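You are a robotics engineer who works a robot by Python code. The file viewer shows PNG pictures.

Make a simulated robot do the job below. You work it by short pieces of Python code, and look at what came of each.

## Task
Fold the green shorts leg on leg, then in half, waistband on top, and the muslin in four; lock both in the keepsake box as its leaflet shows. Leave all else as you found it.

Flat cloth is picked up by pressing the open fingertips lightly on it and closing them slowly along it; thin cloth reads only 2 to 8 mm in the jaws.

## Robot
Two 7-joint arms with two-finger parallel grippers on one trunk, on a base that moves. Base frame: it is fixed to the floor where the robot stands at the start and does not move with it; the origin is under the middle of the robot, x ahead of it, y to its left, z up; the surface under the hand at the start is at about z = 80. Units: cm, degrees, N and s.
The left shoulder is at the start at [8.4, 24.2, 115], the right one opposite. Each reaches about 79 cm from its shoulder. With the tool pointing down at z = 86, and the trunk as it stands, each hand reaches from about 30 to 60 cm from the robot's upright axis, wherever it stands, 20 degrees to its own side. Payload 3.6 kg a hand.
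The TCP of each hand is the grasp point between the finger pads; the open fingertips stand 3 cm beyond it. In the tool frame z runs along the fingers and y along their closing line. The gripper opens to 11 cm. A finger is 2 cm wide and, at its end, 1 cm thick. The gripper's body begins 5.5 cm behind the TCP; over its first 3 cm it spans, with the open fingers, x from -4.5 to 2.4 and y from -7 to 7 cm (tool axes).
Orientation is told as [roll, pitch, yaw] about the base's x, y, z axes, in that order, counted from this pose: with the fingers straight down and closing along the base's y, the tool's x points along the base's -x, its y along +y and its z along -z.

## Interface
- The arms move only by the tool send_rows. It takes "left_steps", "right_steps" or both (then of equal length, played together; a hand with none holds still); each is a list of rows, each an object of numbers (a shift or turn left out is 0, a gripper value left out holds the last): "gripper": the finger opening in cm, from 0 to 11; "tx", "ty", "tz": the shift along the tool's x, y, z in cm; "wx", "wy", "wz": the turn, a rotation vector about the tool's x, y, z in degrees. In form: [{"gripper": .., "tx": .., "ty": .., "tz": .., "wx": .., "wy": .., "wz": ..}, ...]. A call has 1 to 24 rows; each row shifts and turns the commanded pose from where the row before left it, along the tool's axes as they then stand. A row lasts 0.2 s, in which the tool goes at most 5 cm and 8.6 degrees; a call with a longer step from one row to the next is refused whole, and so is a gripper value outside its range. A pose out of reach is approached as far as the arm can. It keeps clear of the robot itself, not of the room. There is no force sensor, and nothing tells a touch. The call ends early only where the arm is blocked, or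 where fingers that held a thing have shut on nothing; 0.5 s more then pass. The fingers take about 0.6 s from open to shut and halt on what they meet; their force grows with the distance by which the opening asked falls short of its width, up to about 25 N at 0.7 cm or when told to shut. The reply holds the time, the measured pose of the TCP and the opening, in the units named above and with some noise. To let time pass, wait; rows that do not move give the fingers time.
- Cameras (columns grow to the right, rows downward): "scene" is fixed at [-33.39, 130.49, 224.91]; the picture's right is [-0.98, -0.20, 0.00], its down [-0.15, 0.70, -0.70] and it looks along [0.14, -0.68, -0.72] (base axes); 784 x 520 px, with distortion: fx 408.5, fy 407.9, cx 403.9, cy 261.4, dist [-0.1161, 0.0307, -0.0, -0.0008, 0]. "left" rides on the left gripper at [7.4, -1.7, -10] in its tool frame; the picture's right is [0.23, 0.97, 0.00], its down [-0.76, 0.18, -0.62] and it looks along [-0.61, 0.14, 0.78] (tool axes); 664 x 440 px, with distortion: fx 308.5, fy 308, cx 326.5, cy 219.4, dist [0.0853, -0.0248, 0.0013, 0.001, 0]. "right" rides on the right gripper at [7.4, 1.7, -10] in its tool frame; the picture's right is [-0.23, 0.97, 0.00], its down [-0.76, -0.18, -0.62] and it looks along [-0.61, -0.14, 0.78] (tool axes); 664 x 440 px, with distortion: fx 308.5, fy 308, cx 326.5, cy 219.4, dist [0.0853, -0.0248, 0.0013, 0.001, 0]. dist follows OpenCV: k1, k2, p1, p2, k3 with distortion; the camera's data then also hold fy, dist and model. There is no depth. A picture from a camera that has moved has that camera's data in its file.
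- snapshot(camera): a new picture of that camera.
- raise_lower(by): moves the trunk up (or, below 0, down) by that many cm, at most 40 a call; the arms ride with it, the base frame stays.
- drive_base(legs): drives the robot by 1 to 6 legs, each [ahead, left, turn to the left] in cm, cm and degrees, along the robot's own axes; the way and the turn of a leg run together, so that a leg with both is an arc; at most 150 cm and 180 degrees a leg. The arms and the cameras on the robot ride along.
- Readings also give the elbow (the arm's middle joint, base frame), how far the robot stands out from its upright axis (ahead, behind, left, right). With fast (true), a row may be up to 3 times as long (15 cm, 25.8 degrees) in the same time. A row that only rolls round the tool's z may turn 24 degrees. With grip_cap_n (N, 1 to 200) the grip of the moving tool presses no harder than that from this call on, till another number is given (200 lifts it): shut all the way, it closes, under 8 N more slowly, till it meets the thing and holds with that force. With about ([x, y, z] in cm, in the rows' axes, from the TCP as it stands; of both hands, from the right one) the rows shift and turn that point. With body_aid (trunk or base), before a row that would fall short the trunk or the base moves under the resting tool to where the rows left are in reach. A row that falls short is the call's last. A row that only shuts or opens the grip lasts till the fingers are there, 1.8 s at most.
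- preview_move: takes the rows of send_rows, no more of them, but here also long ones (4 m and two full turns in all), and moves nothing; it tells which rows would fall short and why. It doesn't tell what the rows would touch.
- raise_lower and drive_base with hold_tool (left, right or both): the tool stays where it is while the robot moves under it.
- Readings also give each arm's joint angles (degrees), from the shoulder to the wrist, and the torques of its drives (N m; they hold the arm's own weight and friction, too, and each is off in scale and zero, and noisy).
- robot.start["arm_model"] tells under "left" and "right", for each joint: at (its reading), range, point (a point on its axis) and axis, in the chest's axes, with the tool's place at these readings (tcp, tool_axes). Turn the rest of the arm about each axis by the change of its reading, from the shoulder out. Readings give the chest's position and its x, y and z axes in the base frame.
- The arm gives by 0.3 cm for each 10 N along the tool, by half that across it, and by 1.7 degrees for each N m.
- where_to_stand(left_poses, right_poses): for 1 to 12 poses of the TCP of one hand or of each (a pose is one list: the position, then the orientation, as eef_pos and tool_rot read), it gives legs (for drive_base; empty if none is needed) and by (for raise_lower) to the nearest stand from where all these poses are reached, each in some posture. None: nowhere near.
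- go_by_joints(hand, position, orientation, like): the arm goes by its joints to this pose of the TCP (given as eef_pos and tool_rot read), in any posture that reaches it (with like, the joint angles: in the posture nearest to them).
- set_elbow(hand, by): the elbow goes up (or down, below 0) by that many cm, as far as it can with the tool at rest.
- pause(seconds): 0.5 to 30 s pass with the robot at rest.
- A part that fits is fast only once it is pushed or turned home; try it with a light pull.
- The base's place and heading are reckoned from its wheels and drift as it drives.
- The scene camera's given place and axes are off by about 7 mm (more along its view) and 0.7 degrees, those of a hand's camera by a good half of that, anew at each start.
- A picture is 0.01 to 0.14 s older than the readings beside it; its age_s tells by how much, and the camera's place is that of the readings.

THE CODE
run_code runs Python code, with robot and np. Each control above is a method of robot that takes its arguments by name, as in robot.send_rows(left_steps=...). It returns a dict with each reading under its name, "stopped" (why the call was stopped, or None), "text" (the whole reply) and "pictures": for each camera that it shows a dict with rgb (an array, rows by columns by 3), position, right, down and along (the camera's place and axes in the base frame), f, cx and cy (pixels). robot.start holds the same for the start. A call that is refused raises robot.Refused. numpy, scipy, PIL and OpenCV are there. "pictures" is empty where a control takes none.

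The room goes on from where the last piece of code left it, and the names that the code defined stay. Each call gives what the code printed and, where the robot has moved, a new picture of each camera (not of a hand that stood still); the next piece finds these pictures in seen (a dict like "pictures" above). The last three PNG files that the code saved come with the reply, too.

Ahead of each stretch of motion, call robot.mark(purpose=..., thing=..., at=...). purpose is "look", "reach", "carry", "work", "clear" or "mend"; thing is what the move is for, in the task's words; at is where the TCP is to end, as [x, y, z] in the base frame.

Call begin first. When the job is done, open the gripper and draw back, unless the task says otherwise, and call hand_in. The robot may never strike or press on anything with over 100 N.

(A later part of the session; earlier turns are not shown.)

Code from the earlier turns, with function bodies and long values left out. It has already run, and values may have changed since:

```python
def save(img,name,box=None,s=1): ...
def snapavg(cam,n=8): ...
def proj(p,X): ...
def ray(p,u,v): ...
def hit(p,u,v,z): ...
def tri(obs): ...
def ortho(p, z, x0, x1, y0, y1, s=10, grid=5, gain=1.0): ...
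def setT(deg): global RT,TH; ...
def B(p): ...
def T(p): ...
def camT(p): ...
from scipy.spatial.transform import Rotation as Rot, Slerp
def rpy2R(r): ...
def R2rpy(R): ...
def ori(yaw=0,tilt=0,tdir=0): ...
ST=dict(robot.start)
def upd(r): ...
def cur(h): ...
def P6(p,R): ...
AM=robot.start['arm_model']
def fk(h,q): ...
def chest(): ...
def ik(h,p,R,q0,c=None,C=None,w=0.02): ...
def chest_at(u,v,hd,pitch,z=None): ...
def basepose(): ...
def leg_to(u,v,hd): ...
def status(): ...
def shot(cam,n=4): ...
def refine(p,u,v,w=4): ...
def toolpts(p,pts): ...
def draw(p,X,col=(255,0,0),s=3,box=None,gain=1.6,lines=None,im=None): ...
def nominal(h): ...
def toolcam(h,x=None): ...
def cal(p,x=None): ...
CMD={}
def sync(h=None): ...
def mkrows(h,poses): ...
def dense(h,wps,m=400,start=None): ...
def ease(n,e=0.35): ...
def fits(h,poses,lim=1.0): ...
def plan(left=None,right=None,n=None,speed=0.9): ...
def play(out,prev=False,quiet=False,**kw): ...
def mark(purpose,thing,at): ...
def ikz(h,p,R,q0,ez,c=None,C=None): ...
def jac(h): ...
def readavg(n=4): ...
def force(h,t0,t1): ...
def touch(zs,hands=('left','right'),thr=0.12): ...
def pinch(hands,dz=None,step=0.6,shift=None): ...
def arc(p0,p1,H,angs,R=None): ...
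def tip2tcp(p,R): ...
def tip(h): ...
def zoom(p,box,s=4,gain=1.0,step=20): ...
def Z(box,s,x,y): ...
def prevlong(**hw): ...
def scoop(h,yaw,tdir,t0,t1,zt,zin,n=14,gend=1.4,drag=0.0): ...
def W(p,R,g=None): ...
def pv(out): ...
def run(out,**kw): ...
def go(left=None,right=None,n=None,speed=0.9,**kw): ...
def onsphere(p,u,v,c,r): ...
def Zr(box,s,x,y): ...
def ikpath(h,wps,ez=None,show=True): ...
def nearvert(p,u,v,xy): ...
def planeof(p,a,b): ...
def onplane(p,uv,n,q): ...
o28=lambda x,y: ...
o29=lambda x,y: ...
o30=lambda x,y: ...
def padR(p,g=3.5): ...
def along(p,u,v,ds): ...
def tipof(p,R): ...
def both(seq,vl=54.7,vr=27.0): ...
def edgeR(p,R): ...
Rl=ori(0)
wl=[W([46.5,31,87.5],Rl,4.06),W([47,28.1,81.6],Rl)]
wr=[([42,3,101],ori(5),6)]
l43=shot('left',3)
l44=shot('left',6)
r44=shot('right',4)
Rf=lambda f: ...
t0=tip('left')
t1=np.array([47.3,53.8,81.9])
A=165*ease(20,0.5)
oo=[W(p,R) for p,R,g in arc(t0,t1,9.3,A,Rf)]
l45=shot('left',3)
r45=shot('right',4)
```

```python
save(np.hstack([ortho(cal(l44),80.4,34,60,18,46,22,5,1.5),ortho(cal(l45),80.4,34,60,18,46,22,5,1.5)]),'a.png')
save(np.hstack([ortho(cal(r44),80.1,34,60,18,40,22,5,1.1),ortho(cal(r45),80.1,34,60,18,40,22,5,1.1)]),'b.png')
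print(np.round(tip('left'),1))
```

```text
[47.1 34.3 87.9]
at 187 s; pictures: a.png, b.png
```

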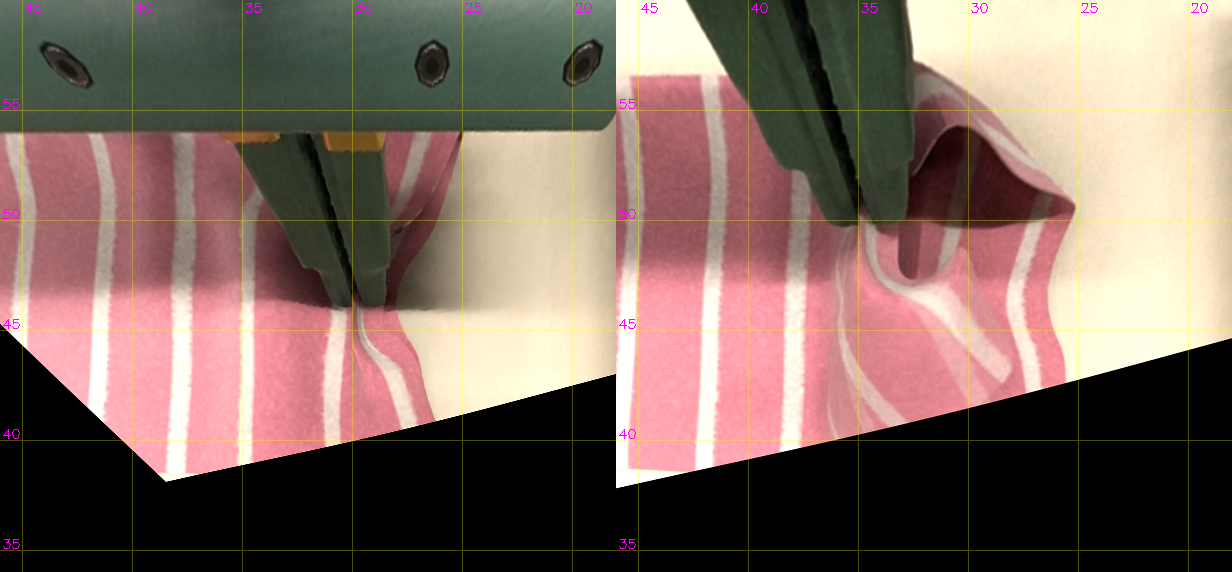

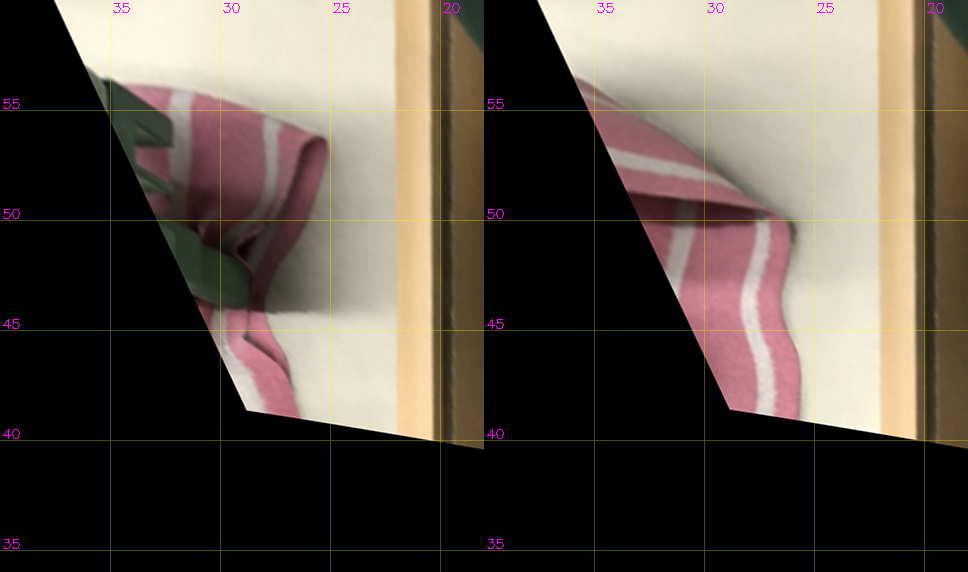

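```python
def wrenchJ(h,q,pt):
    c,C=chest();m=AM[h];R=np.eye(3);t=np.zeros(3);J=[]
    for i in range(7):
        a=np.array(m['axis'][i]);a=a/np.linalg.norm(a);p=np.array(m['point'][i])
        aw=C@(R@a);pw=c+C@(R@p+t);J.append(np.cross(aw,pt-pw)/100)
        Ri=Rot.from_rotvec(a*np.radians(q[i]-m['at'][i])).as_matrix();t=R@(p-Ri@p)+t;R=R@Ri
    return np.array(J)
q,_,_=ik('left',np.array([47,28.1,83.4]),ori(0),np.array(ST['left_joint angles']))
d=np.array([13.29,1.67,4.0,-1.93,-0.26,-0.04,-0.06])-np.array([16.06,1.09,5.84,-1.93,-0.14,0.13,0.02]);print(np.round(d,2))
for y in(-2.5,0,2.5):
    J=wrenchJ('left',q,np.array([47,28.1+y,80.4]));F=-np.linalg.lstsq(J,d,rcond=None)[0];print(y,np.round(-J@[0,0,8],2),np.round(F,1),np.round(-J@F-d,2))
print(np.round(R2rpy(l44['R']),2),np.round(R2rpy(l43['R']),2))
```

```text
[-2.77  0.58 -1.84  0.   -0.12 -0.17 -0.08]
-2.5 [-2.85 -0.5  -2.43  0.65 -0.02 -0.16 -0.  ] [-1.3  0.   7.3] [ 0.54 -0.57 -0.49  0.08 -0.16 -0.03  0.11]
0 [-2.85 -0.46 -2.24  0.61 -0.    0.    0.  ] [-1.3 -0.3  7.5] [ 0.47 -0.5  -0.46  0.1  -0.15  0.04  0.08]
2.5 [-2.85 -0.43 -2.04  0.57  0.02  0.17  0.  ] [-1.2 -0.6  7.6] [ 0.4  -0.41 -0.43  0.13 -0.14  0.12  0.05]
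[0.  0.  0.1] [0.1 0.2 0.2]
at 187 s; pictures: none, as the robot has not moved
```

```python
Rl=ori(0,1.2,-90)   # +y (inner) finger a little lower
mark('mend','muslin',[47,28,84.5])
go(left=[W([47,30.5,84.3],ori(0,3,-90)),W([47,28.7,80.9],Rl)],n=7)
o=[W([47,28.7-g/2,80.5],Rl,g) for g in(1.3,2.1,2.9,3.7,4.4)]+[W([47,26.6,81.4],Rl,4.4),W([47,27.6,82.6],Rl,5.0)]
run({'left':o})
l46=shot('left',4);r46=shot('right',4)
save(np.hstack([ortho(cal(l46),80.4,34,60,18,46,25,5,1.5),ortho(cal(r46),80.1,34,60,18,40,25,5,1.1)]),'a.png')
```

```text
rows 7 err {'left': [0.04, 0.02, -0.08]} w {'left': 0.2}
rows 7 err {'left': [0.03, 0.03, -0.16]} w {'left': 4.98}
at 190 s; pictures: scene, left, a.png
```

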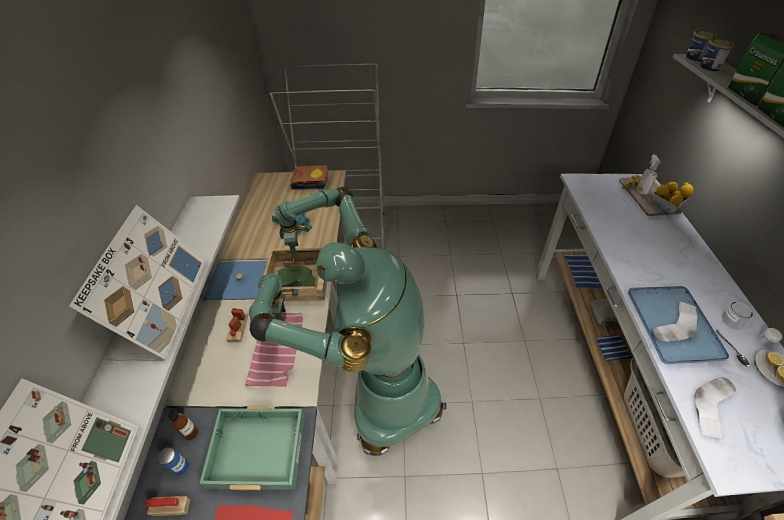

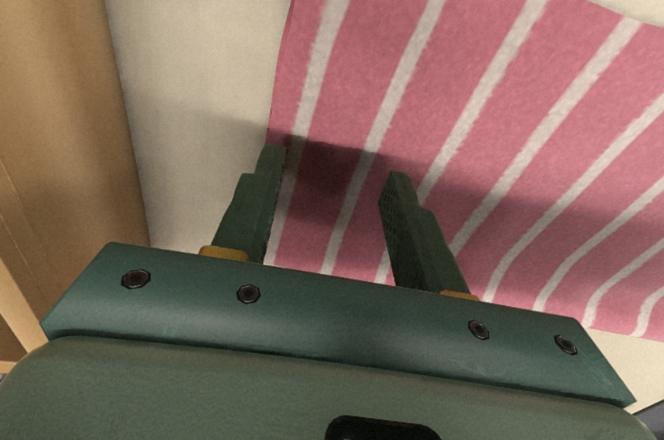

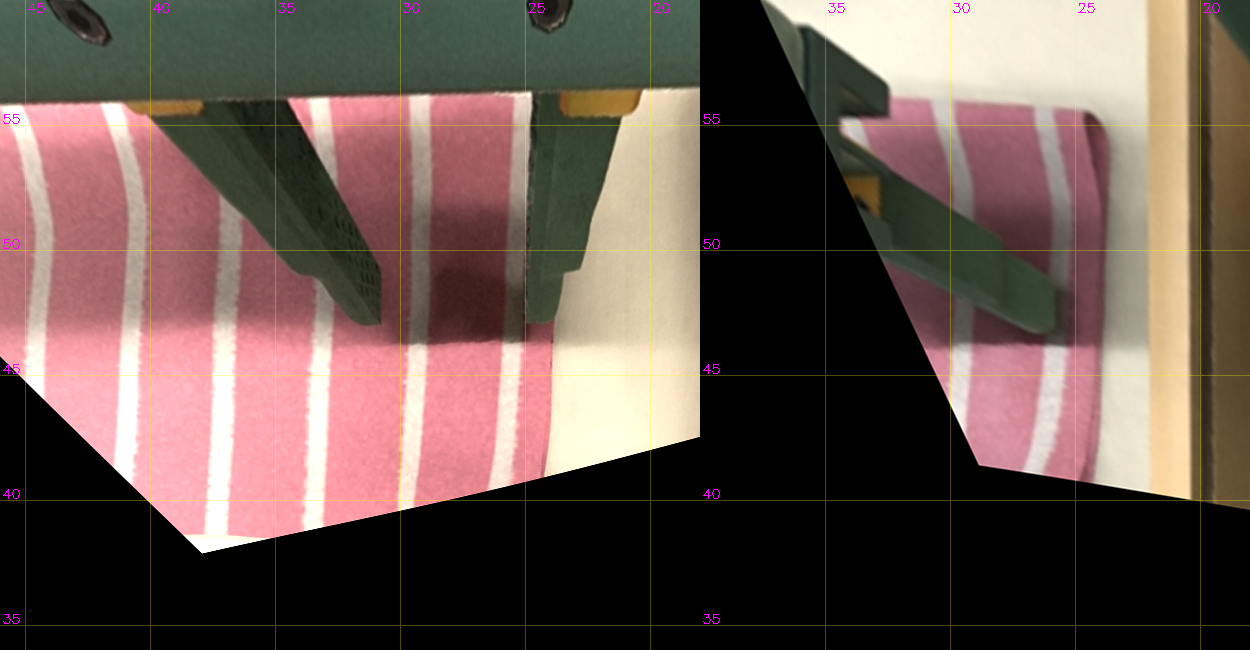

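```python
def tavg(h,n=3):
    ts=[ST[h+'_joint torques']]
    for i in range(n-1): upd(robot.pause(seconds=0.5));ts.append(ST[h+'_joint torques'])
    return np.mean(ts,0)
mark('reach','muslin',[47,27.8,83.1])
go(left=[W([47,27.8,80.9],Rl)],n=3);ta=tavg('left')
go(left=[W([47,27.8,80.08],Rl)],n=2);tb=tavg('left')
print(np.round(tb-ta,2),np.round(cur('left')[0],2),np.round(R2rpy(cur('left')[1]),2))
q=np.array(ST['left_joint angles'])
for y in(-3,0,3):
    J=wrenchJ('left',q,np.array([47,27.8+y,80.4]));F=-np.linalg.lstsq(J,tb-ta,rcond=None)[0];print(y,np.round(F,1),np.round(-J@F,2))
```

```text
rows 3 err {'left': [0.02, 0.0, -0.14]} w {'left': 4.98}
rows 2 err {'left': [0.07, -0.06, 0.27]} w {'left': 5.01}
[-3.64 -1.18 -2.25  0.89  0.22  0.18 -0.  ] [47.07 27.8  83.35] [-1.  0. -0.]
-3 [0.5 1.9 9.5] [-3.53 -1.32 -2.33  0.92  0.1   0.1  -0.01]
0 [0.7 1.3 9.6] [-3.63 -1.15 -2.26  0.94  0.16  0.24  0.  ]
3 [0.9 0.7 9.7] [-3.7  -0.97 -2.17  0.95  0.23  0.4   0.03]
at 194 s; pictures: scene, left
```

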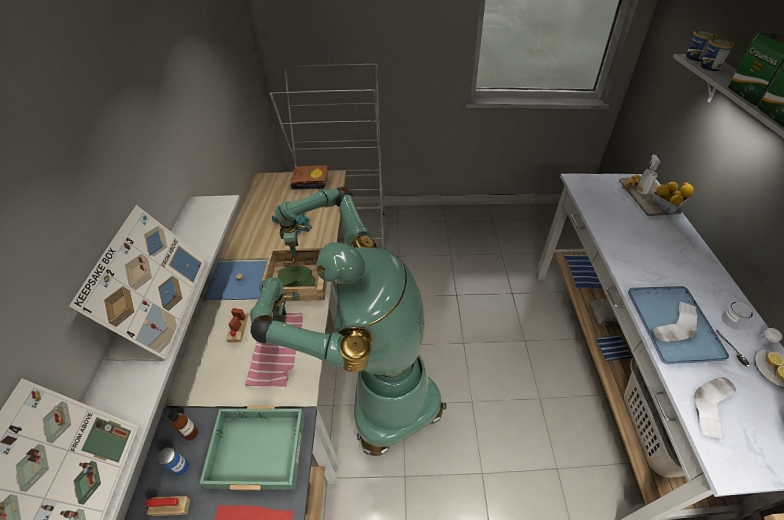

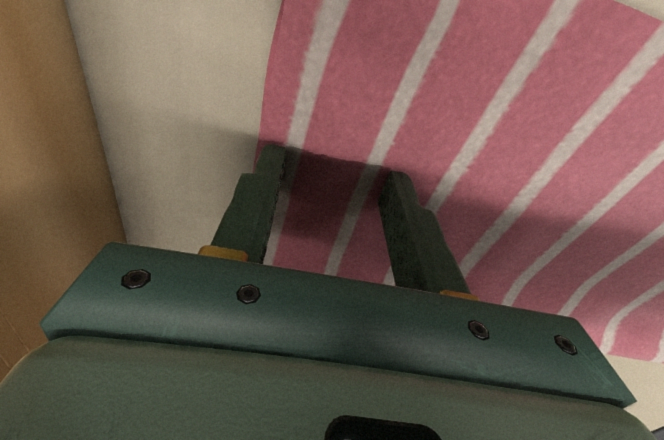

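```python
mark('work','muslin',[47,27.9,83.2])
pinch(('left',),shift={'left':[0,0.15,0]},step=0.3)
l47=shot('left',6);r47=shot('right',4)
save(zoom(l47,(220,0,460,230),4,1.8)[::-1,::-1],'a.png')
save(zoom(r47,(500,0,664,200),5,1.2)[::-1,::-1],'b.png')
```

```text
rows 15 err {'left': [0.04, -0.07, 0.27]} w {'left': 1.12}
at 197 s; pictures: scene, left, a.png, b.png
```

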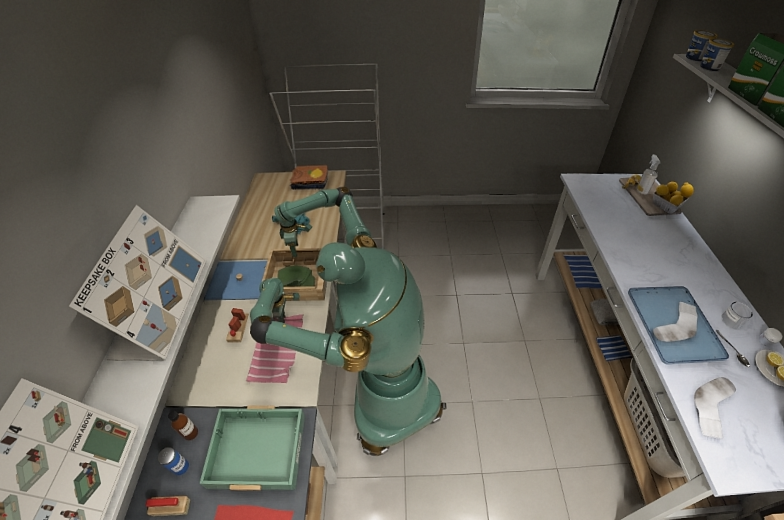

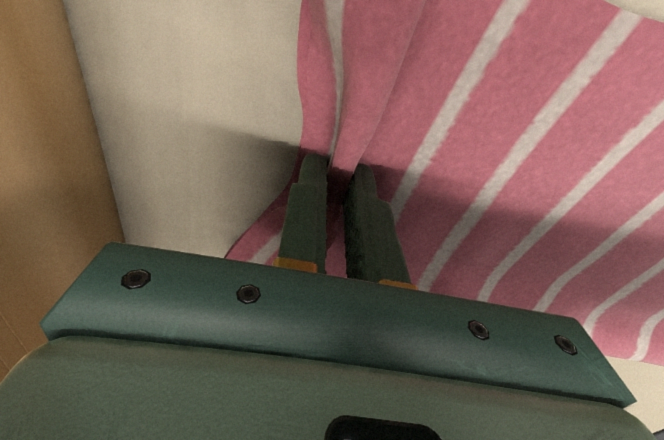

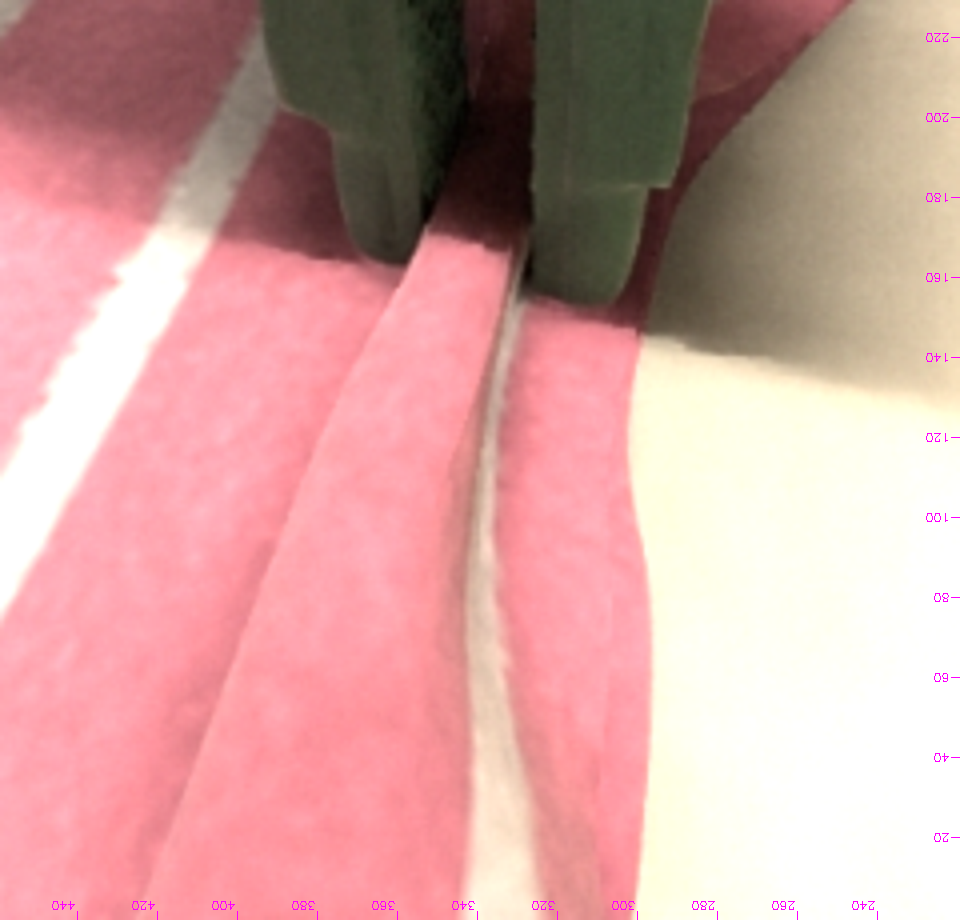

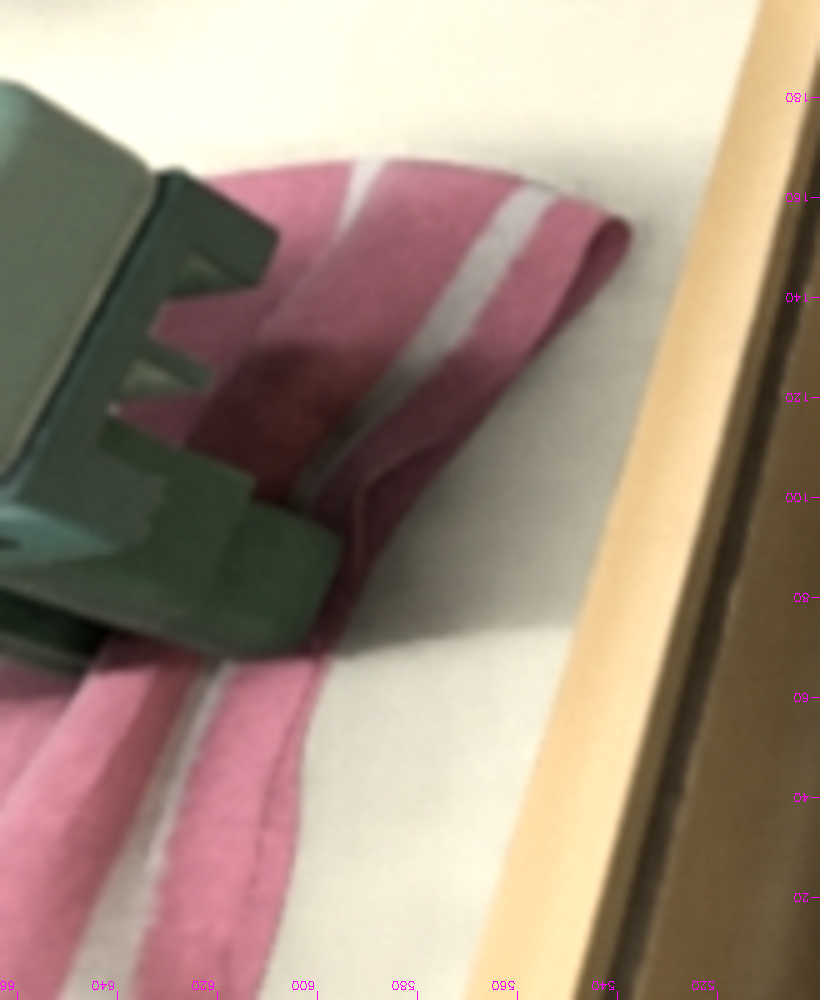

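```python
Rf=lambda f: ori(0,1.2+34*f,-90)
t0=tip('left');t0[2]=80.4;t1=np.array([47.3,50.8,81.9])
oo=[W(p,R) for p,R,g in arc(t0,t1,9.0,165*ease(20,0.5),Rf)]
print(pv({'left':oo}))
mark('work','muslin',oo[-1][0])
run({'left':oo[:7]})
l48=shot('left',3);r48=shot('right',4);s48=shot('scene')
save(zoom(r48,(500,0,664,230),4,1.2)[::-1,::-1],'b.png')
save(ortho(cal(l48),80.4,34,60,18,64,22,5,1.5),'a.png')
```

```text
True
rows 7 err {'left': [0.08, 0.02, -0.07]} w {'left': 1.12}
at 200 s; pictures: scene, left, b.png, a.png
```

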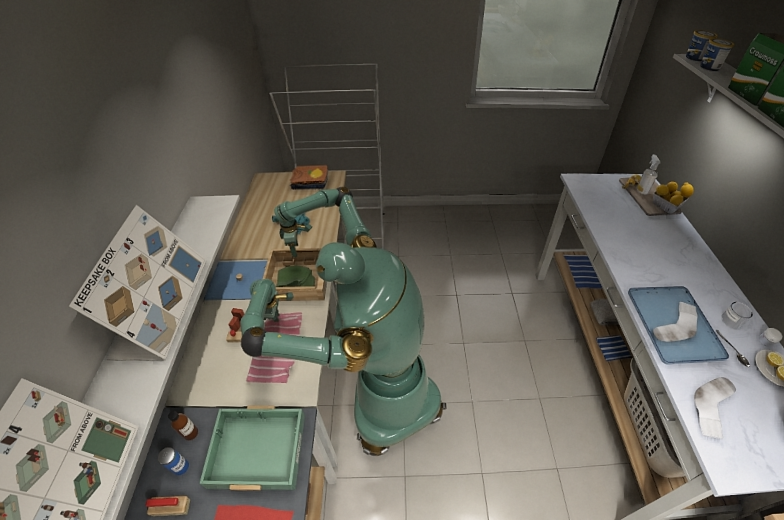

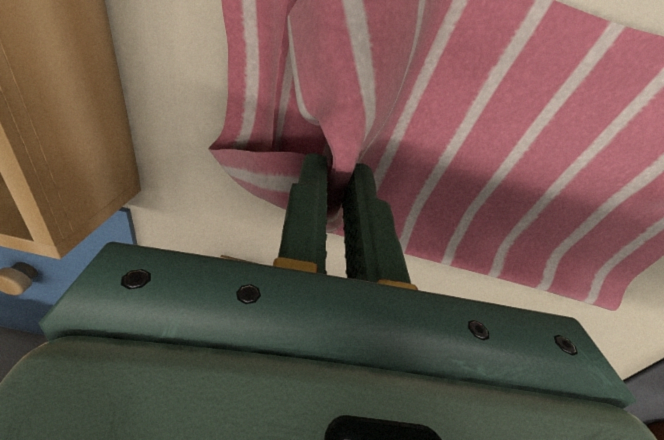

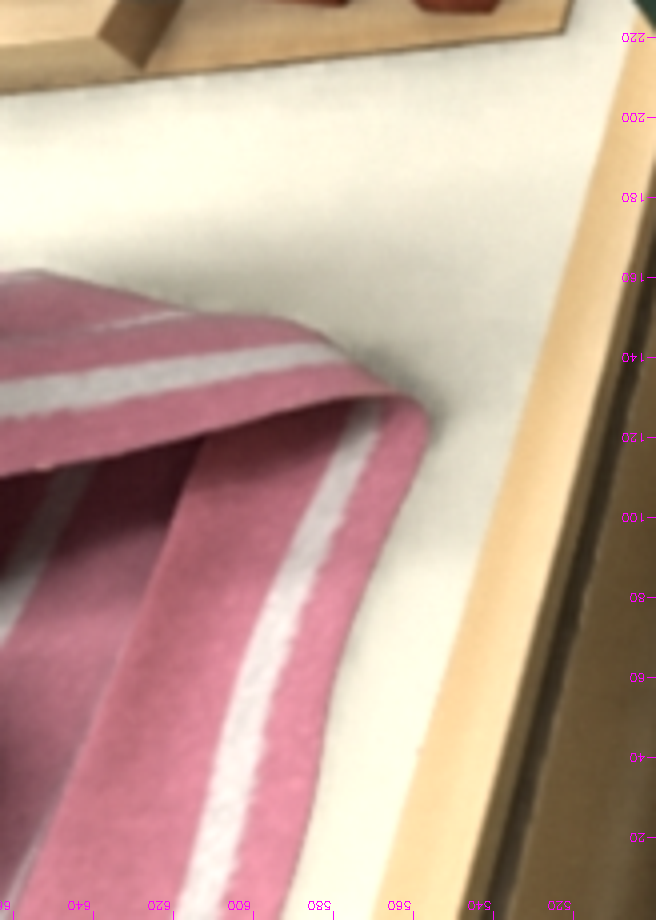

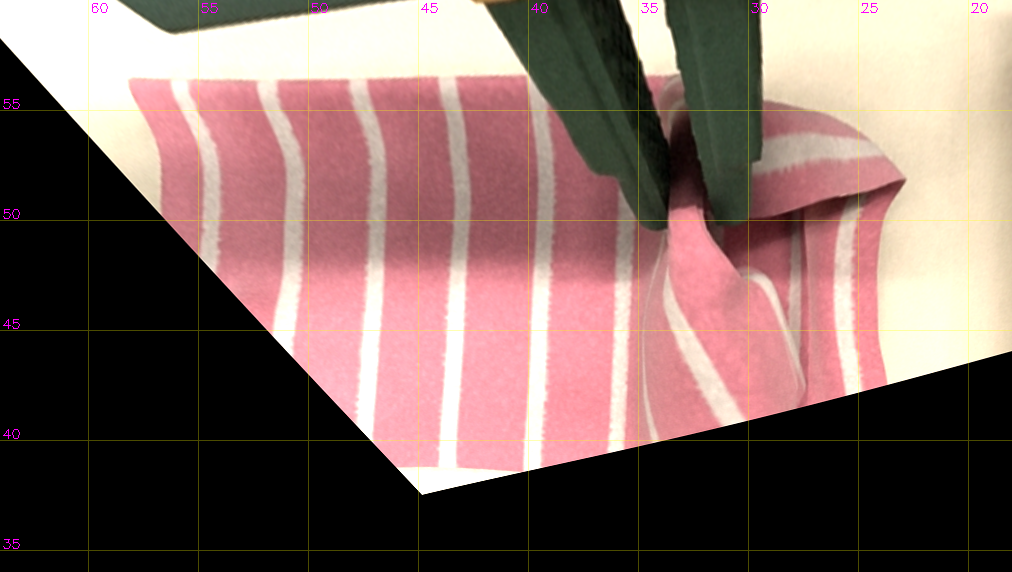

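```python
mark('mend','muslin',[47,27.8,84.5])
go(left=[W([47,29.5,84.3],ori(0,3,-90)),W([47,28.0,80.9],Rl)],n=7)
o=[W([47,28.0,80.25],Rl,None)]+[W([47,28.0+0.02*g,80.25],Rl,g) for g in(1.8,2.5,3.2,3.9,4.6,5.3,5.8)]+[W([47,28.1,81.3],Rl,5.8),W([47,27.6,82.6],Rl,4.1)]
run({'left':o})
l49=shot('left',4);r49=shot('right',4)
save(np.hstack([ortho(cal(l49),80.4,34,60,18,46,25,5,1.5),ortho(cal(r49),80.1,34,60,18,40,25,5,1.1)]),'a.png')
```

```text
rows 7 err {'left': [0.11, 0.07, -0.12]} w {'left': 1.12}
rows 10 err {'left': [0.02, -0.02, -0.09]} w {'left': 4.14}
at 205 s; pictures: scene, left, a.png
```

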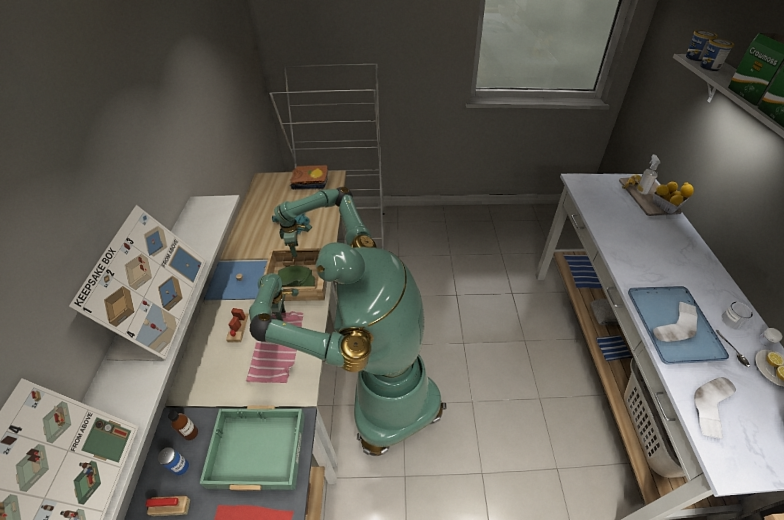

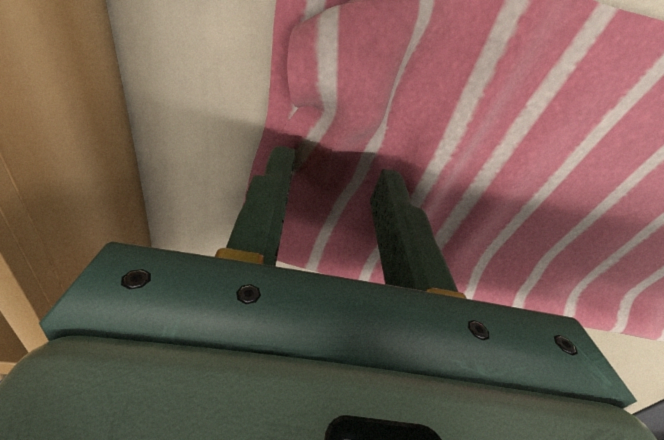

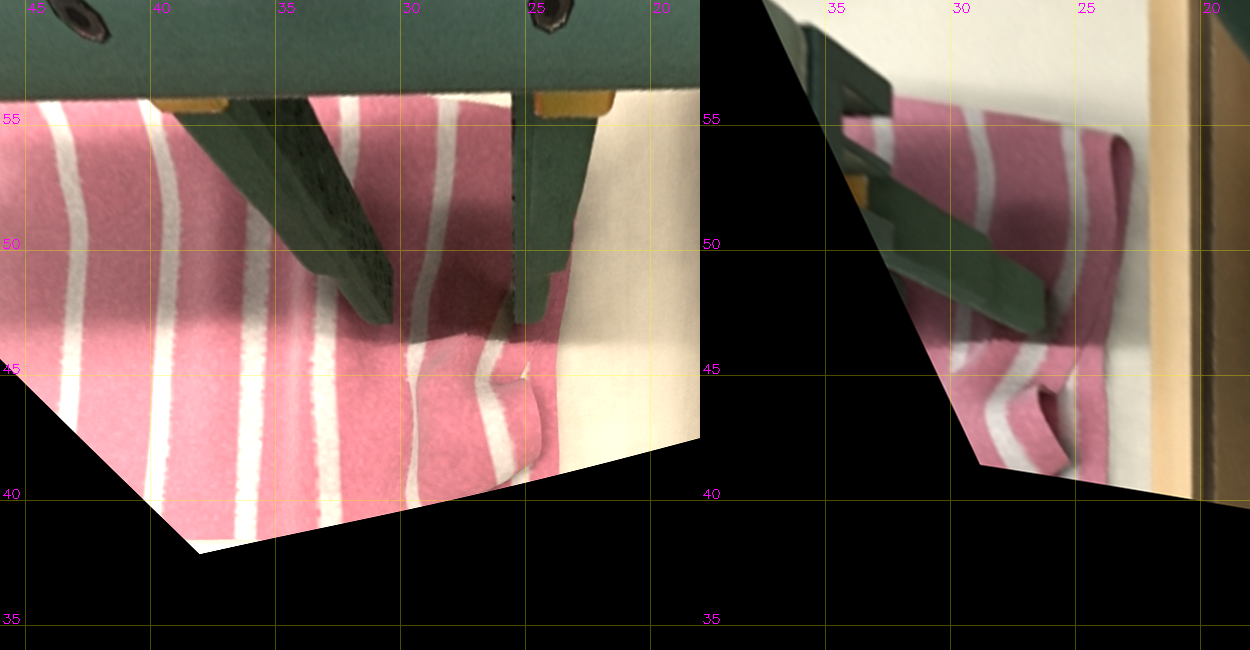

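```python
s49=shot('scene',10)
save(np.clip(s49['rgb']*1.3,0,255),'a.png',(240,300,320,390),11)
save(zoom(shot('left',8),(230,0,660,300),3,1.6)[::-1,::-1],'b.png')
save(zoom(shot('right',8),(520,0,664,190),6,1.2)[::-1,::-1],'c.png')
```

```text
at 205 s; pictures: a.png, b.png, c.png
```

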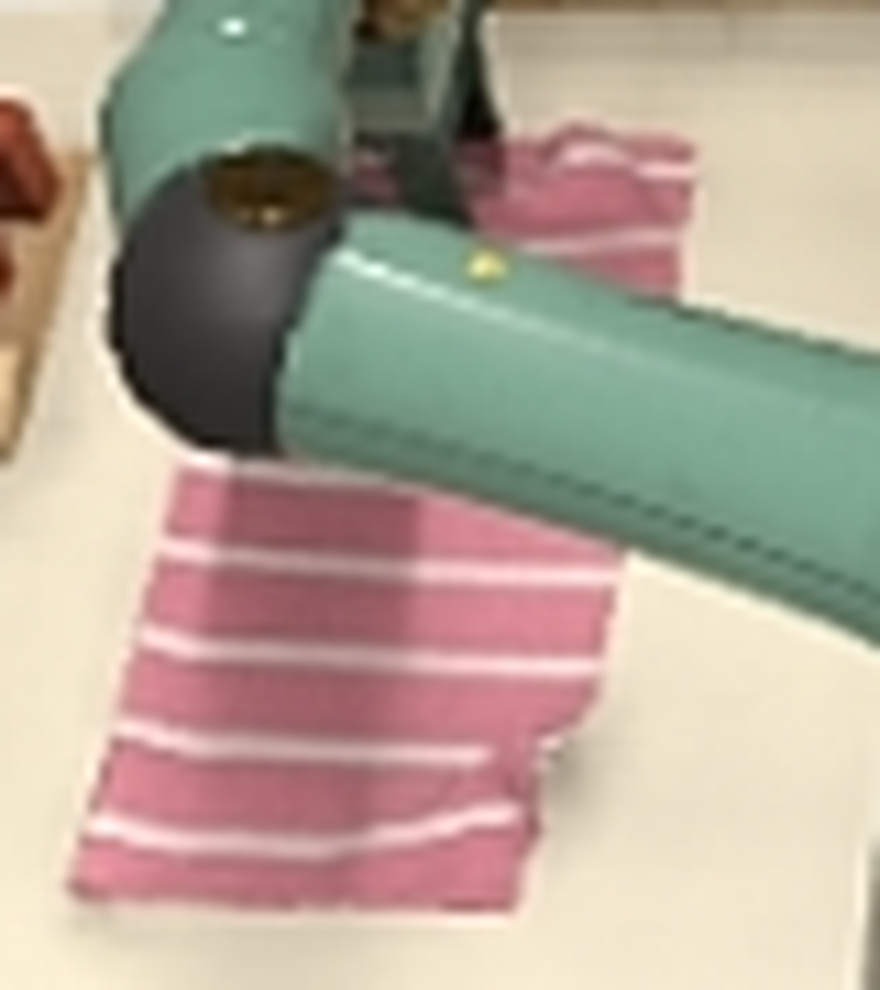

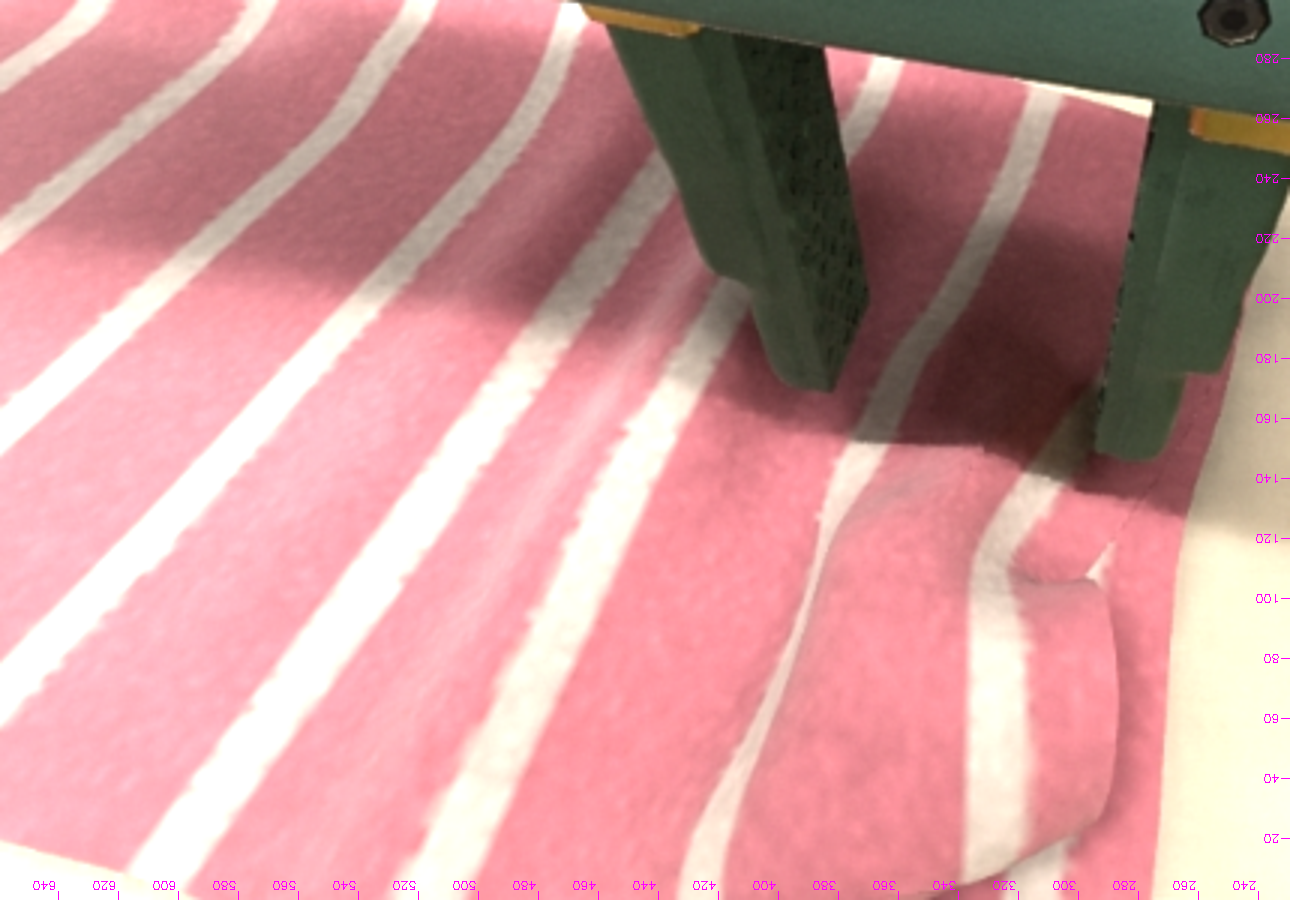

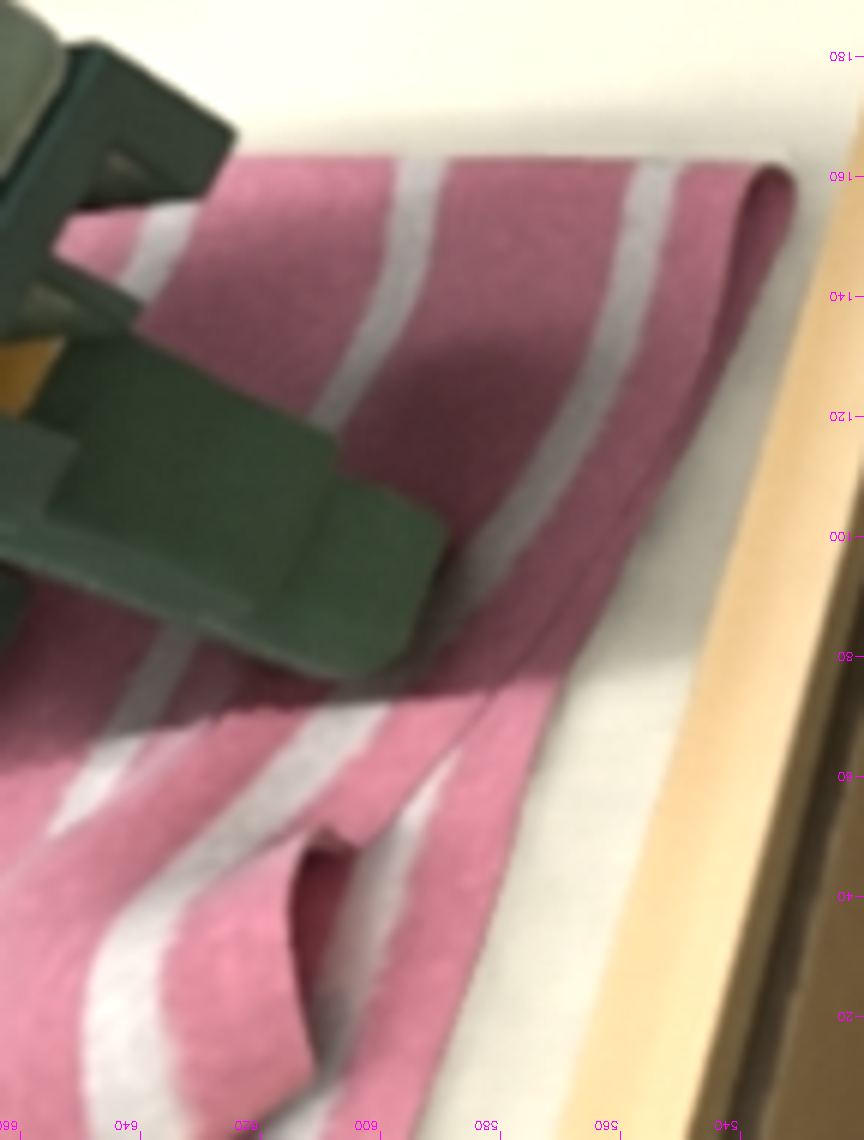

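```python
Rl=ori(5,1.2,-85)
mark('reach','muslin',[48.5,27.05,83.1])
go(left=[W([48.5,27.05,81.6],Rl,4.14),W([48.5,27.05,80.05],Rl)],n=5)
l50=shot('left',3)
pinch(('left',),shift={'left':[0,0.12,0]},step=0.3)
l51=shot('left',6);r51=shot('right',4)
save(np.hstack([zoom(l50,(240,0,440,230),3,1.6)[::-1,::-1],zoom(l51,(240,0,440,230),3,1.6)[::-1,::-1]]),'a.png')
save(zoom(r51,(500,0,664,200),5,1.2)[::-1,::-1],'b.png')
```

```text
rows 5 err {'left': [0.02, -0.07, 0.29]} w {'left': 3.95}
rows 12 err {'left': [0.03, -0.04, 0.29]} w {'left': 0.42}
at 214 s; pictures: scene, left, a.png, b.png
```

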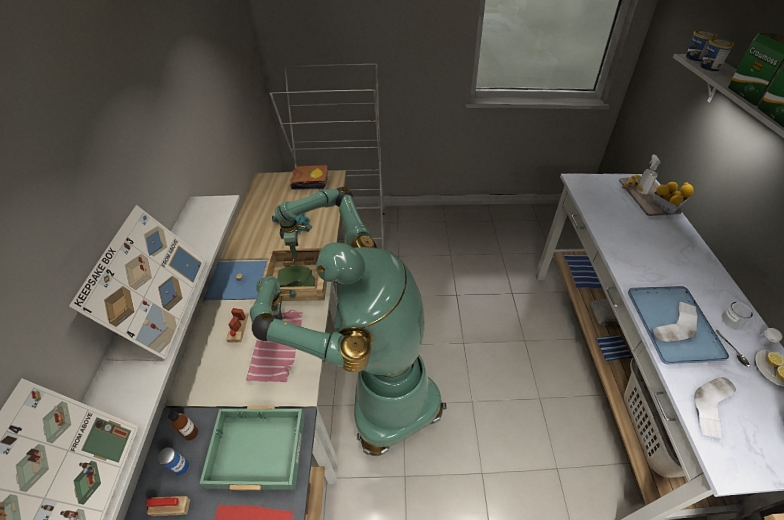

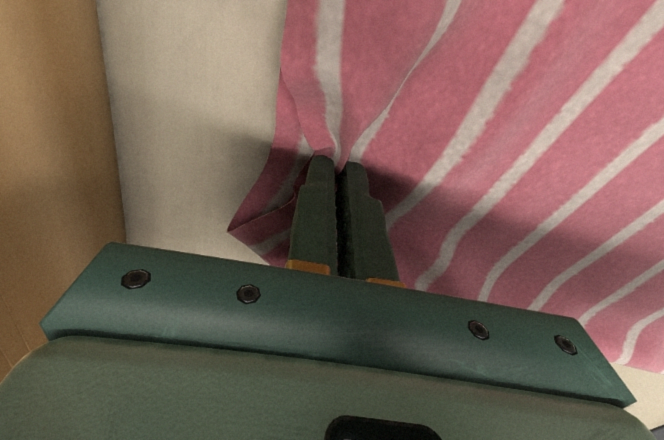

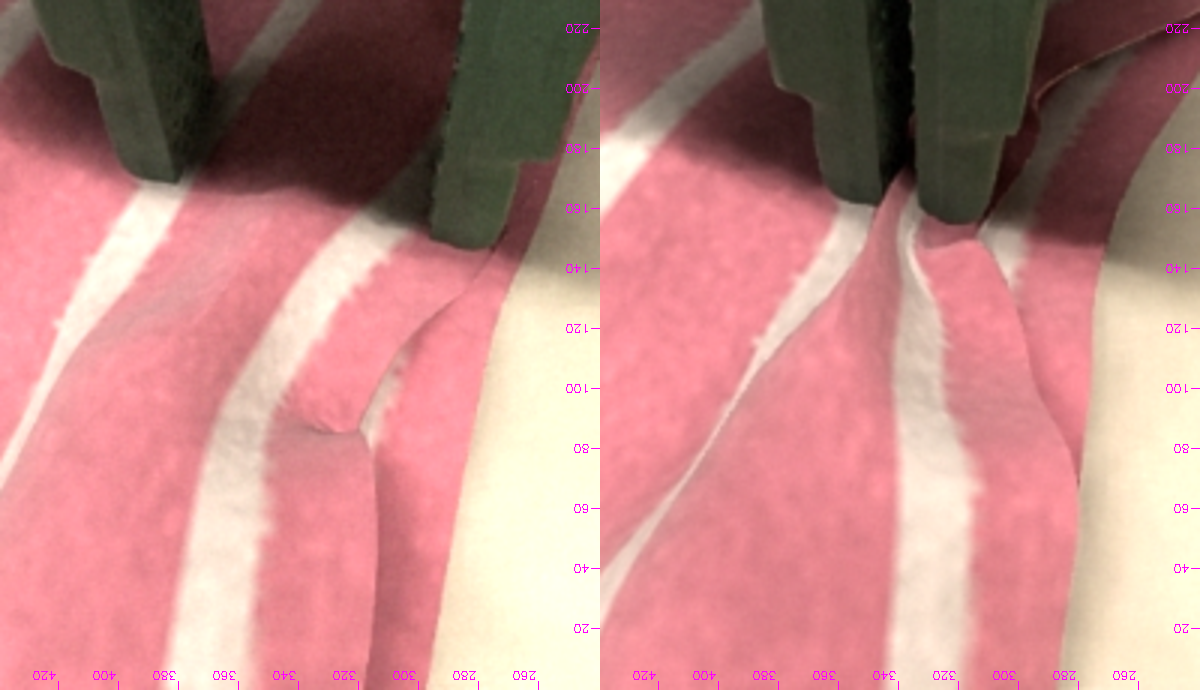

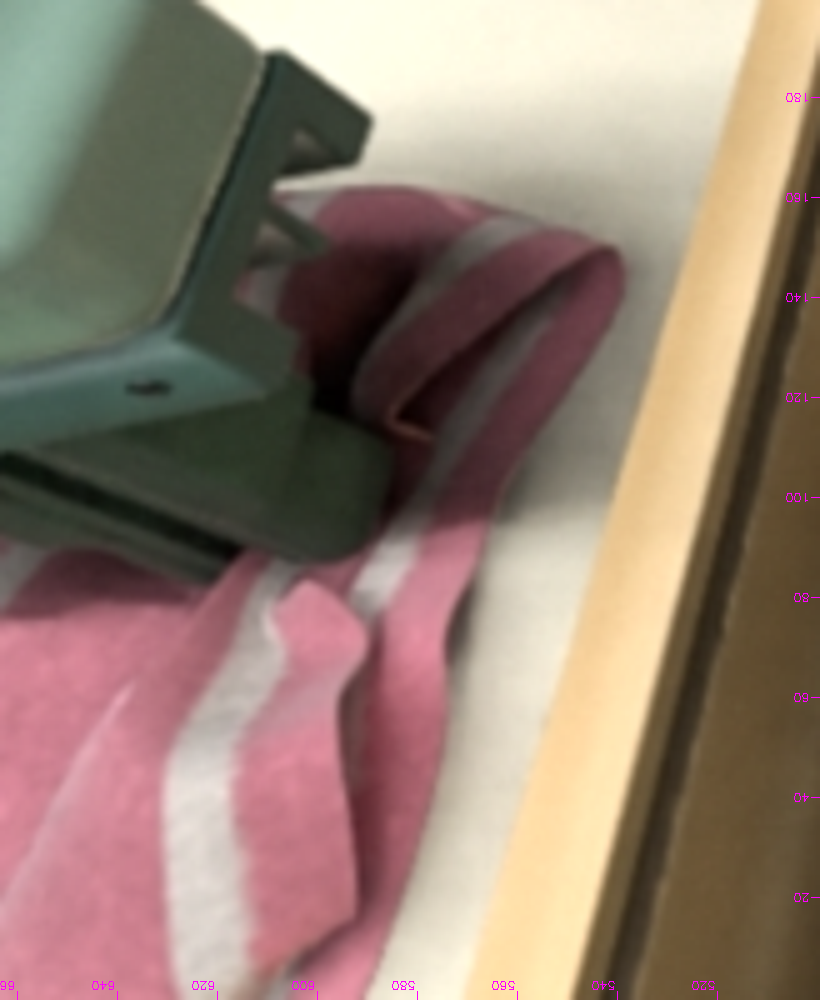

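```python
Rf=lambda f: ori(5*(1-f),1.2+34*f,-90)
t0=tip('left');t0[2]=80.4;t1=np.array([48.5,50.2,81.9])
oo=[W(p,R) for p,R,g in arc(t0,t1,9.0,165*ease(20,0.5),Rf)]
mark('work','muslin',oo[-1][0])
run({'left':oo[:4]})
l52=shot('left',3);r52=shot('right',4);print(np.round(tip('left'),1))
save(zoom(r52,(500,0,664,230),4,1.2)[::-1,::-1],'b.png')
```

```text
rows 4 err {'left': [0.06, 0.09, -0.11]} w {'left': 0.2}
[48.5 28.2 84.2]
at 215 s; pictures: scene, left, b.png
```

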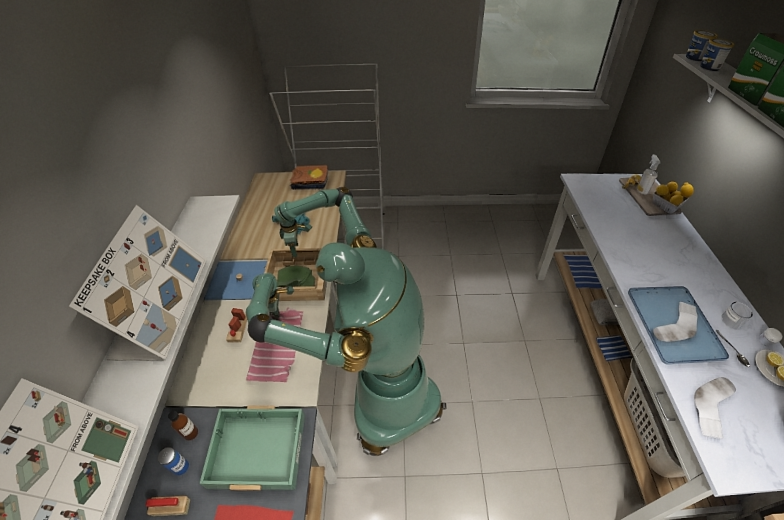

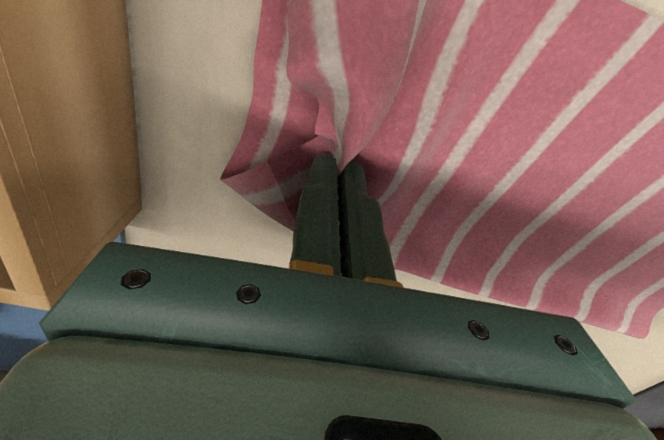

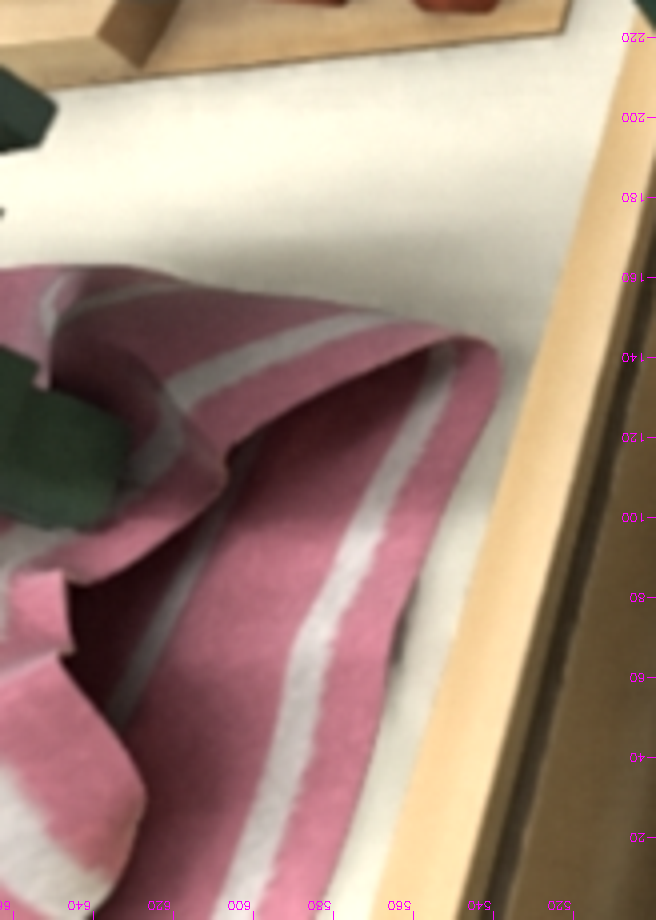

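```python
status()
ps=shot('scene',4); pl=shot('left',3); pr=shot('right',3)
from PIL import Image
Image.fromarray(pl['rgb'].astype('uint8')).save('l.png')
Image.fromarray(pr['rgb'].astype('uint8')).save('r.png')
import inspect
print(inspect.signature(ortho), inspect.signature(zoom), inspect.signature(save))
o=ortho(ps,80.4,20,90,-15,75,10,5,1.0)
print(type(o))
```

```text
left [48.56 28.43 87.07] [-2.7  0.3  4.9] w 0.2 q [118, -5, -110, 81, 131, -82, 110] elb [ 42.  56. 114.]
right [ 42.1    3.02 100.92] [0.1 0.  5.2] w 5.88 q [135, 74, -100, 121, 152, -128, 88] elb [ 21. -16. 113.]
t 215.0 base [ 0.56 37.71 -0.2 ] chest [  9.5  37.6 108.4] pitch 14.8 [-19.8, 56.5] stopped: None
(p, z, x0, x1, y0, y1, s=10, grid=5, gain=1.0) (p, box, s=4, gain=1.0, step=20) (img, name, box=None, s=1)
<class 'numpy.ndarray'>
at 215 s; pictures: l.png, r.png
```

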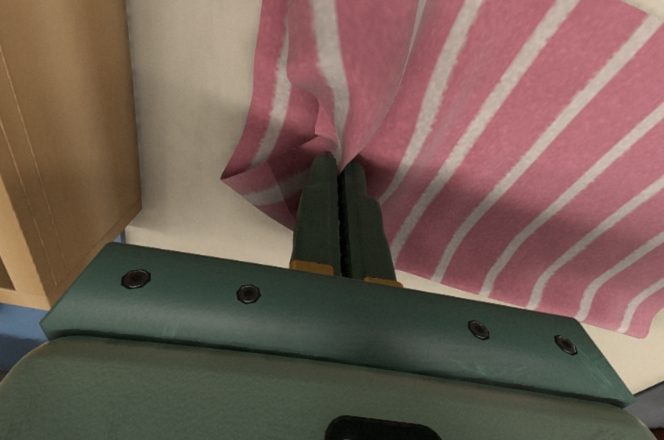

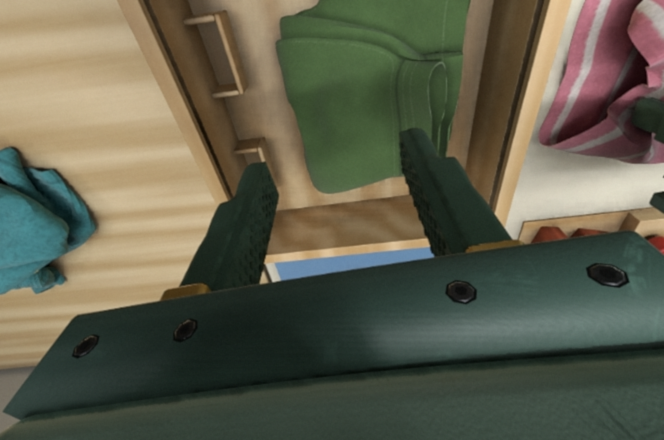

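```python
save(o,'o.png')
c=proj(ps,np.array([47,40,80.4]));print(c)
z=zoom(ps,(int(c[0])-90,int(c[1])-70,int(c[0])+130,int(c[1])+70),5)
save(z,'z.png')
```

```text
[279.26083745 342.0335763 ]
at 215 s; pictures: o.png, z.png
```

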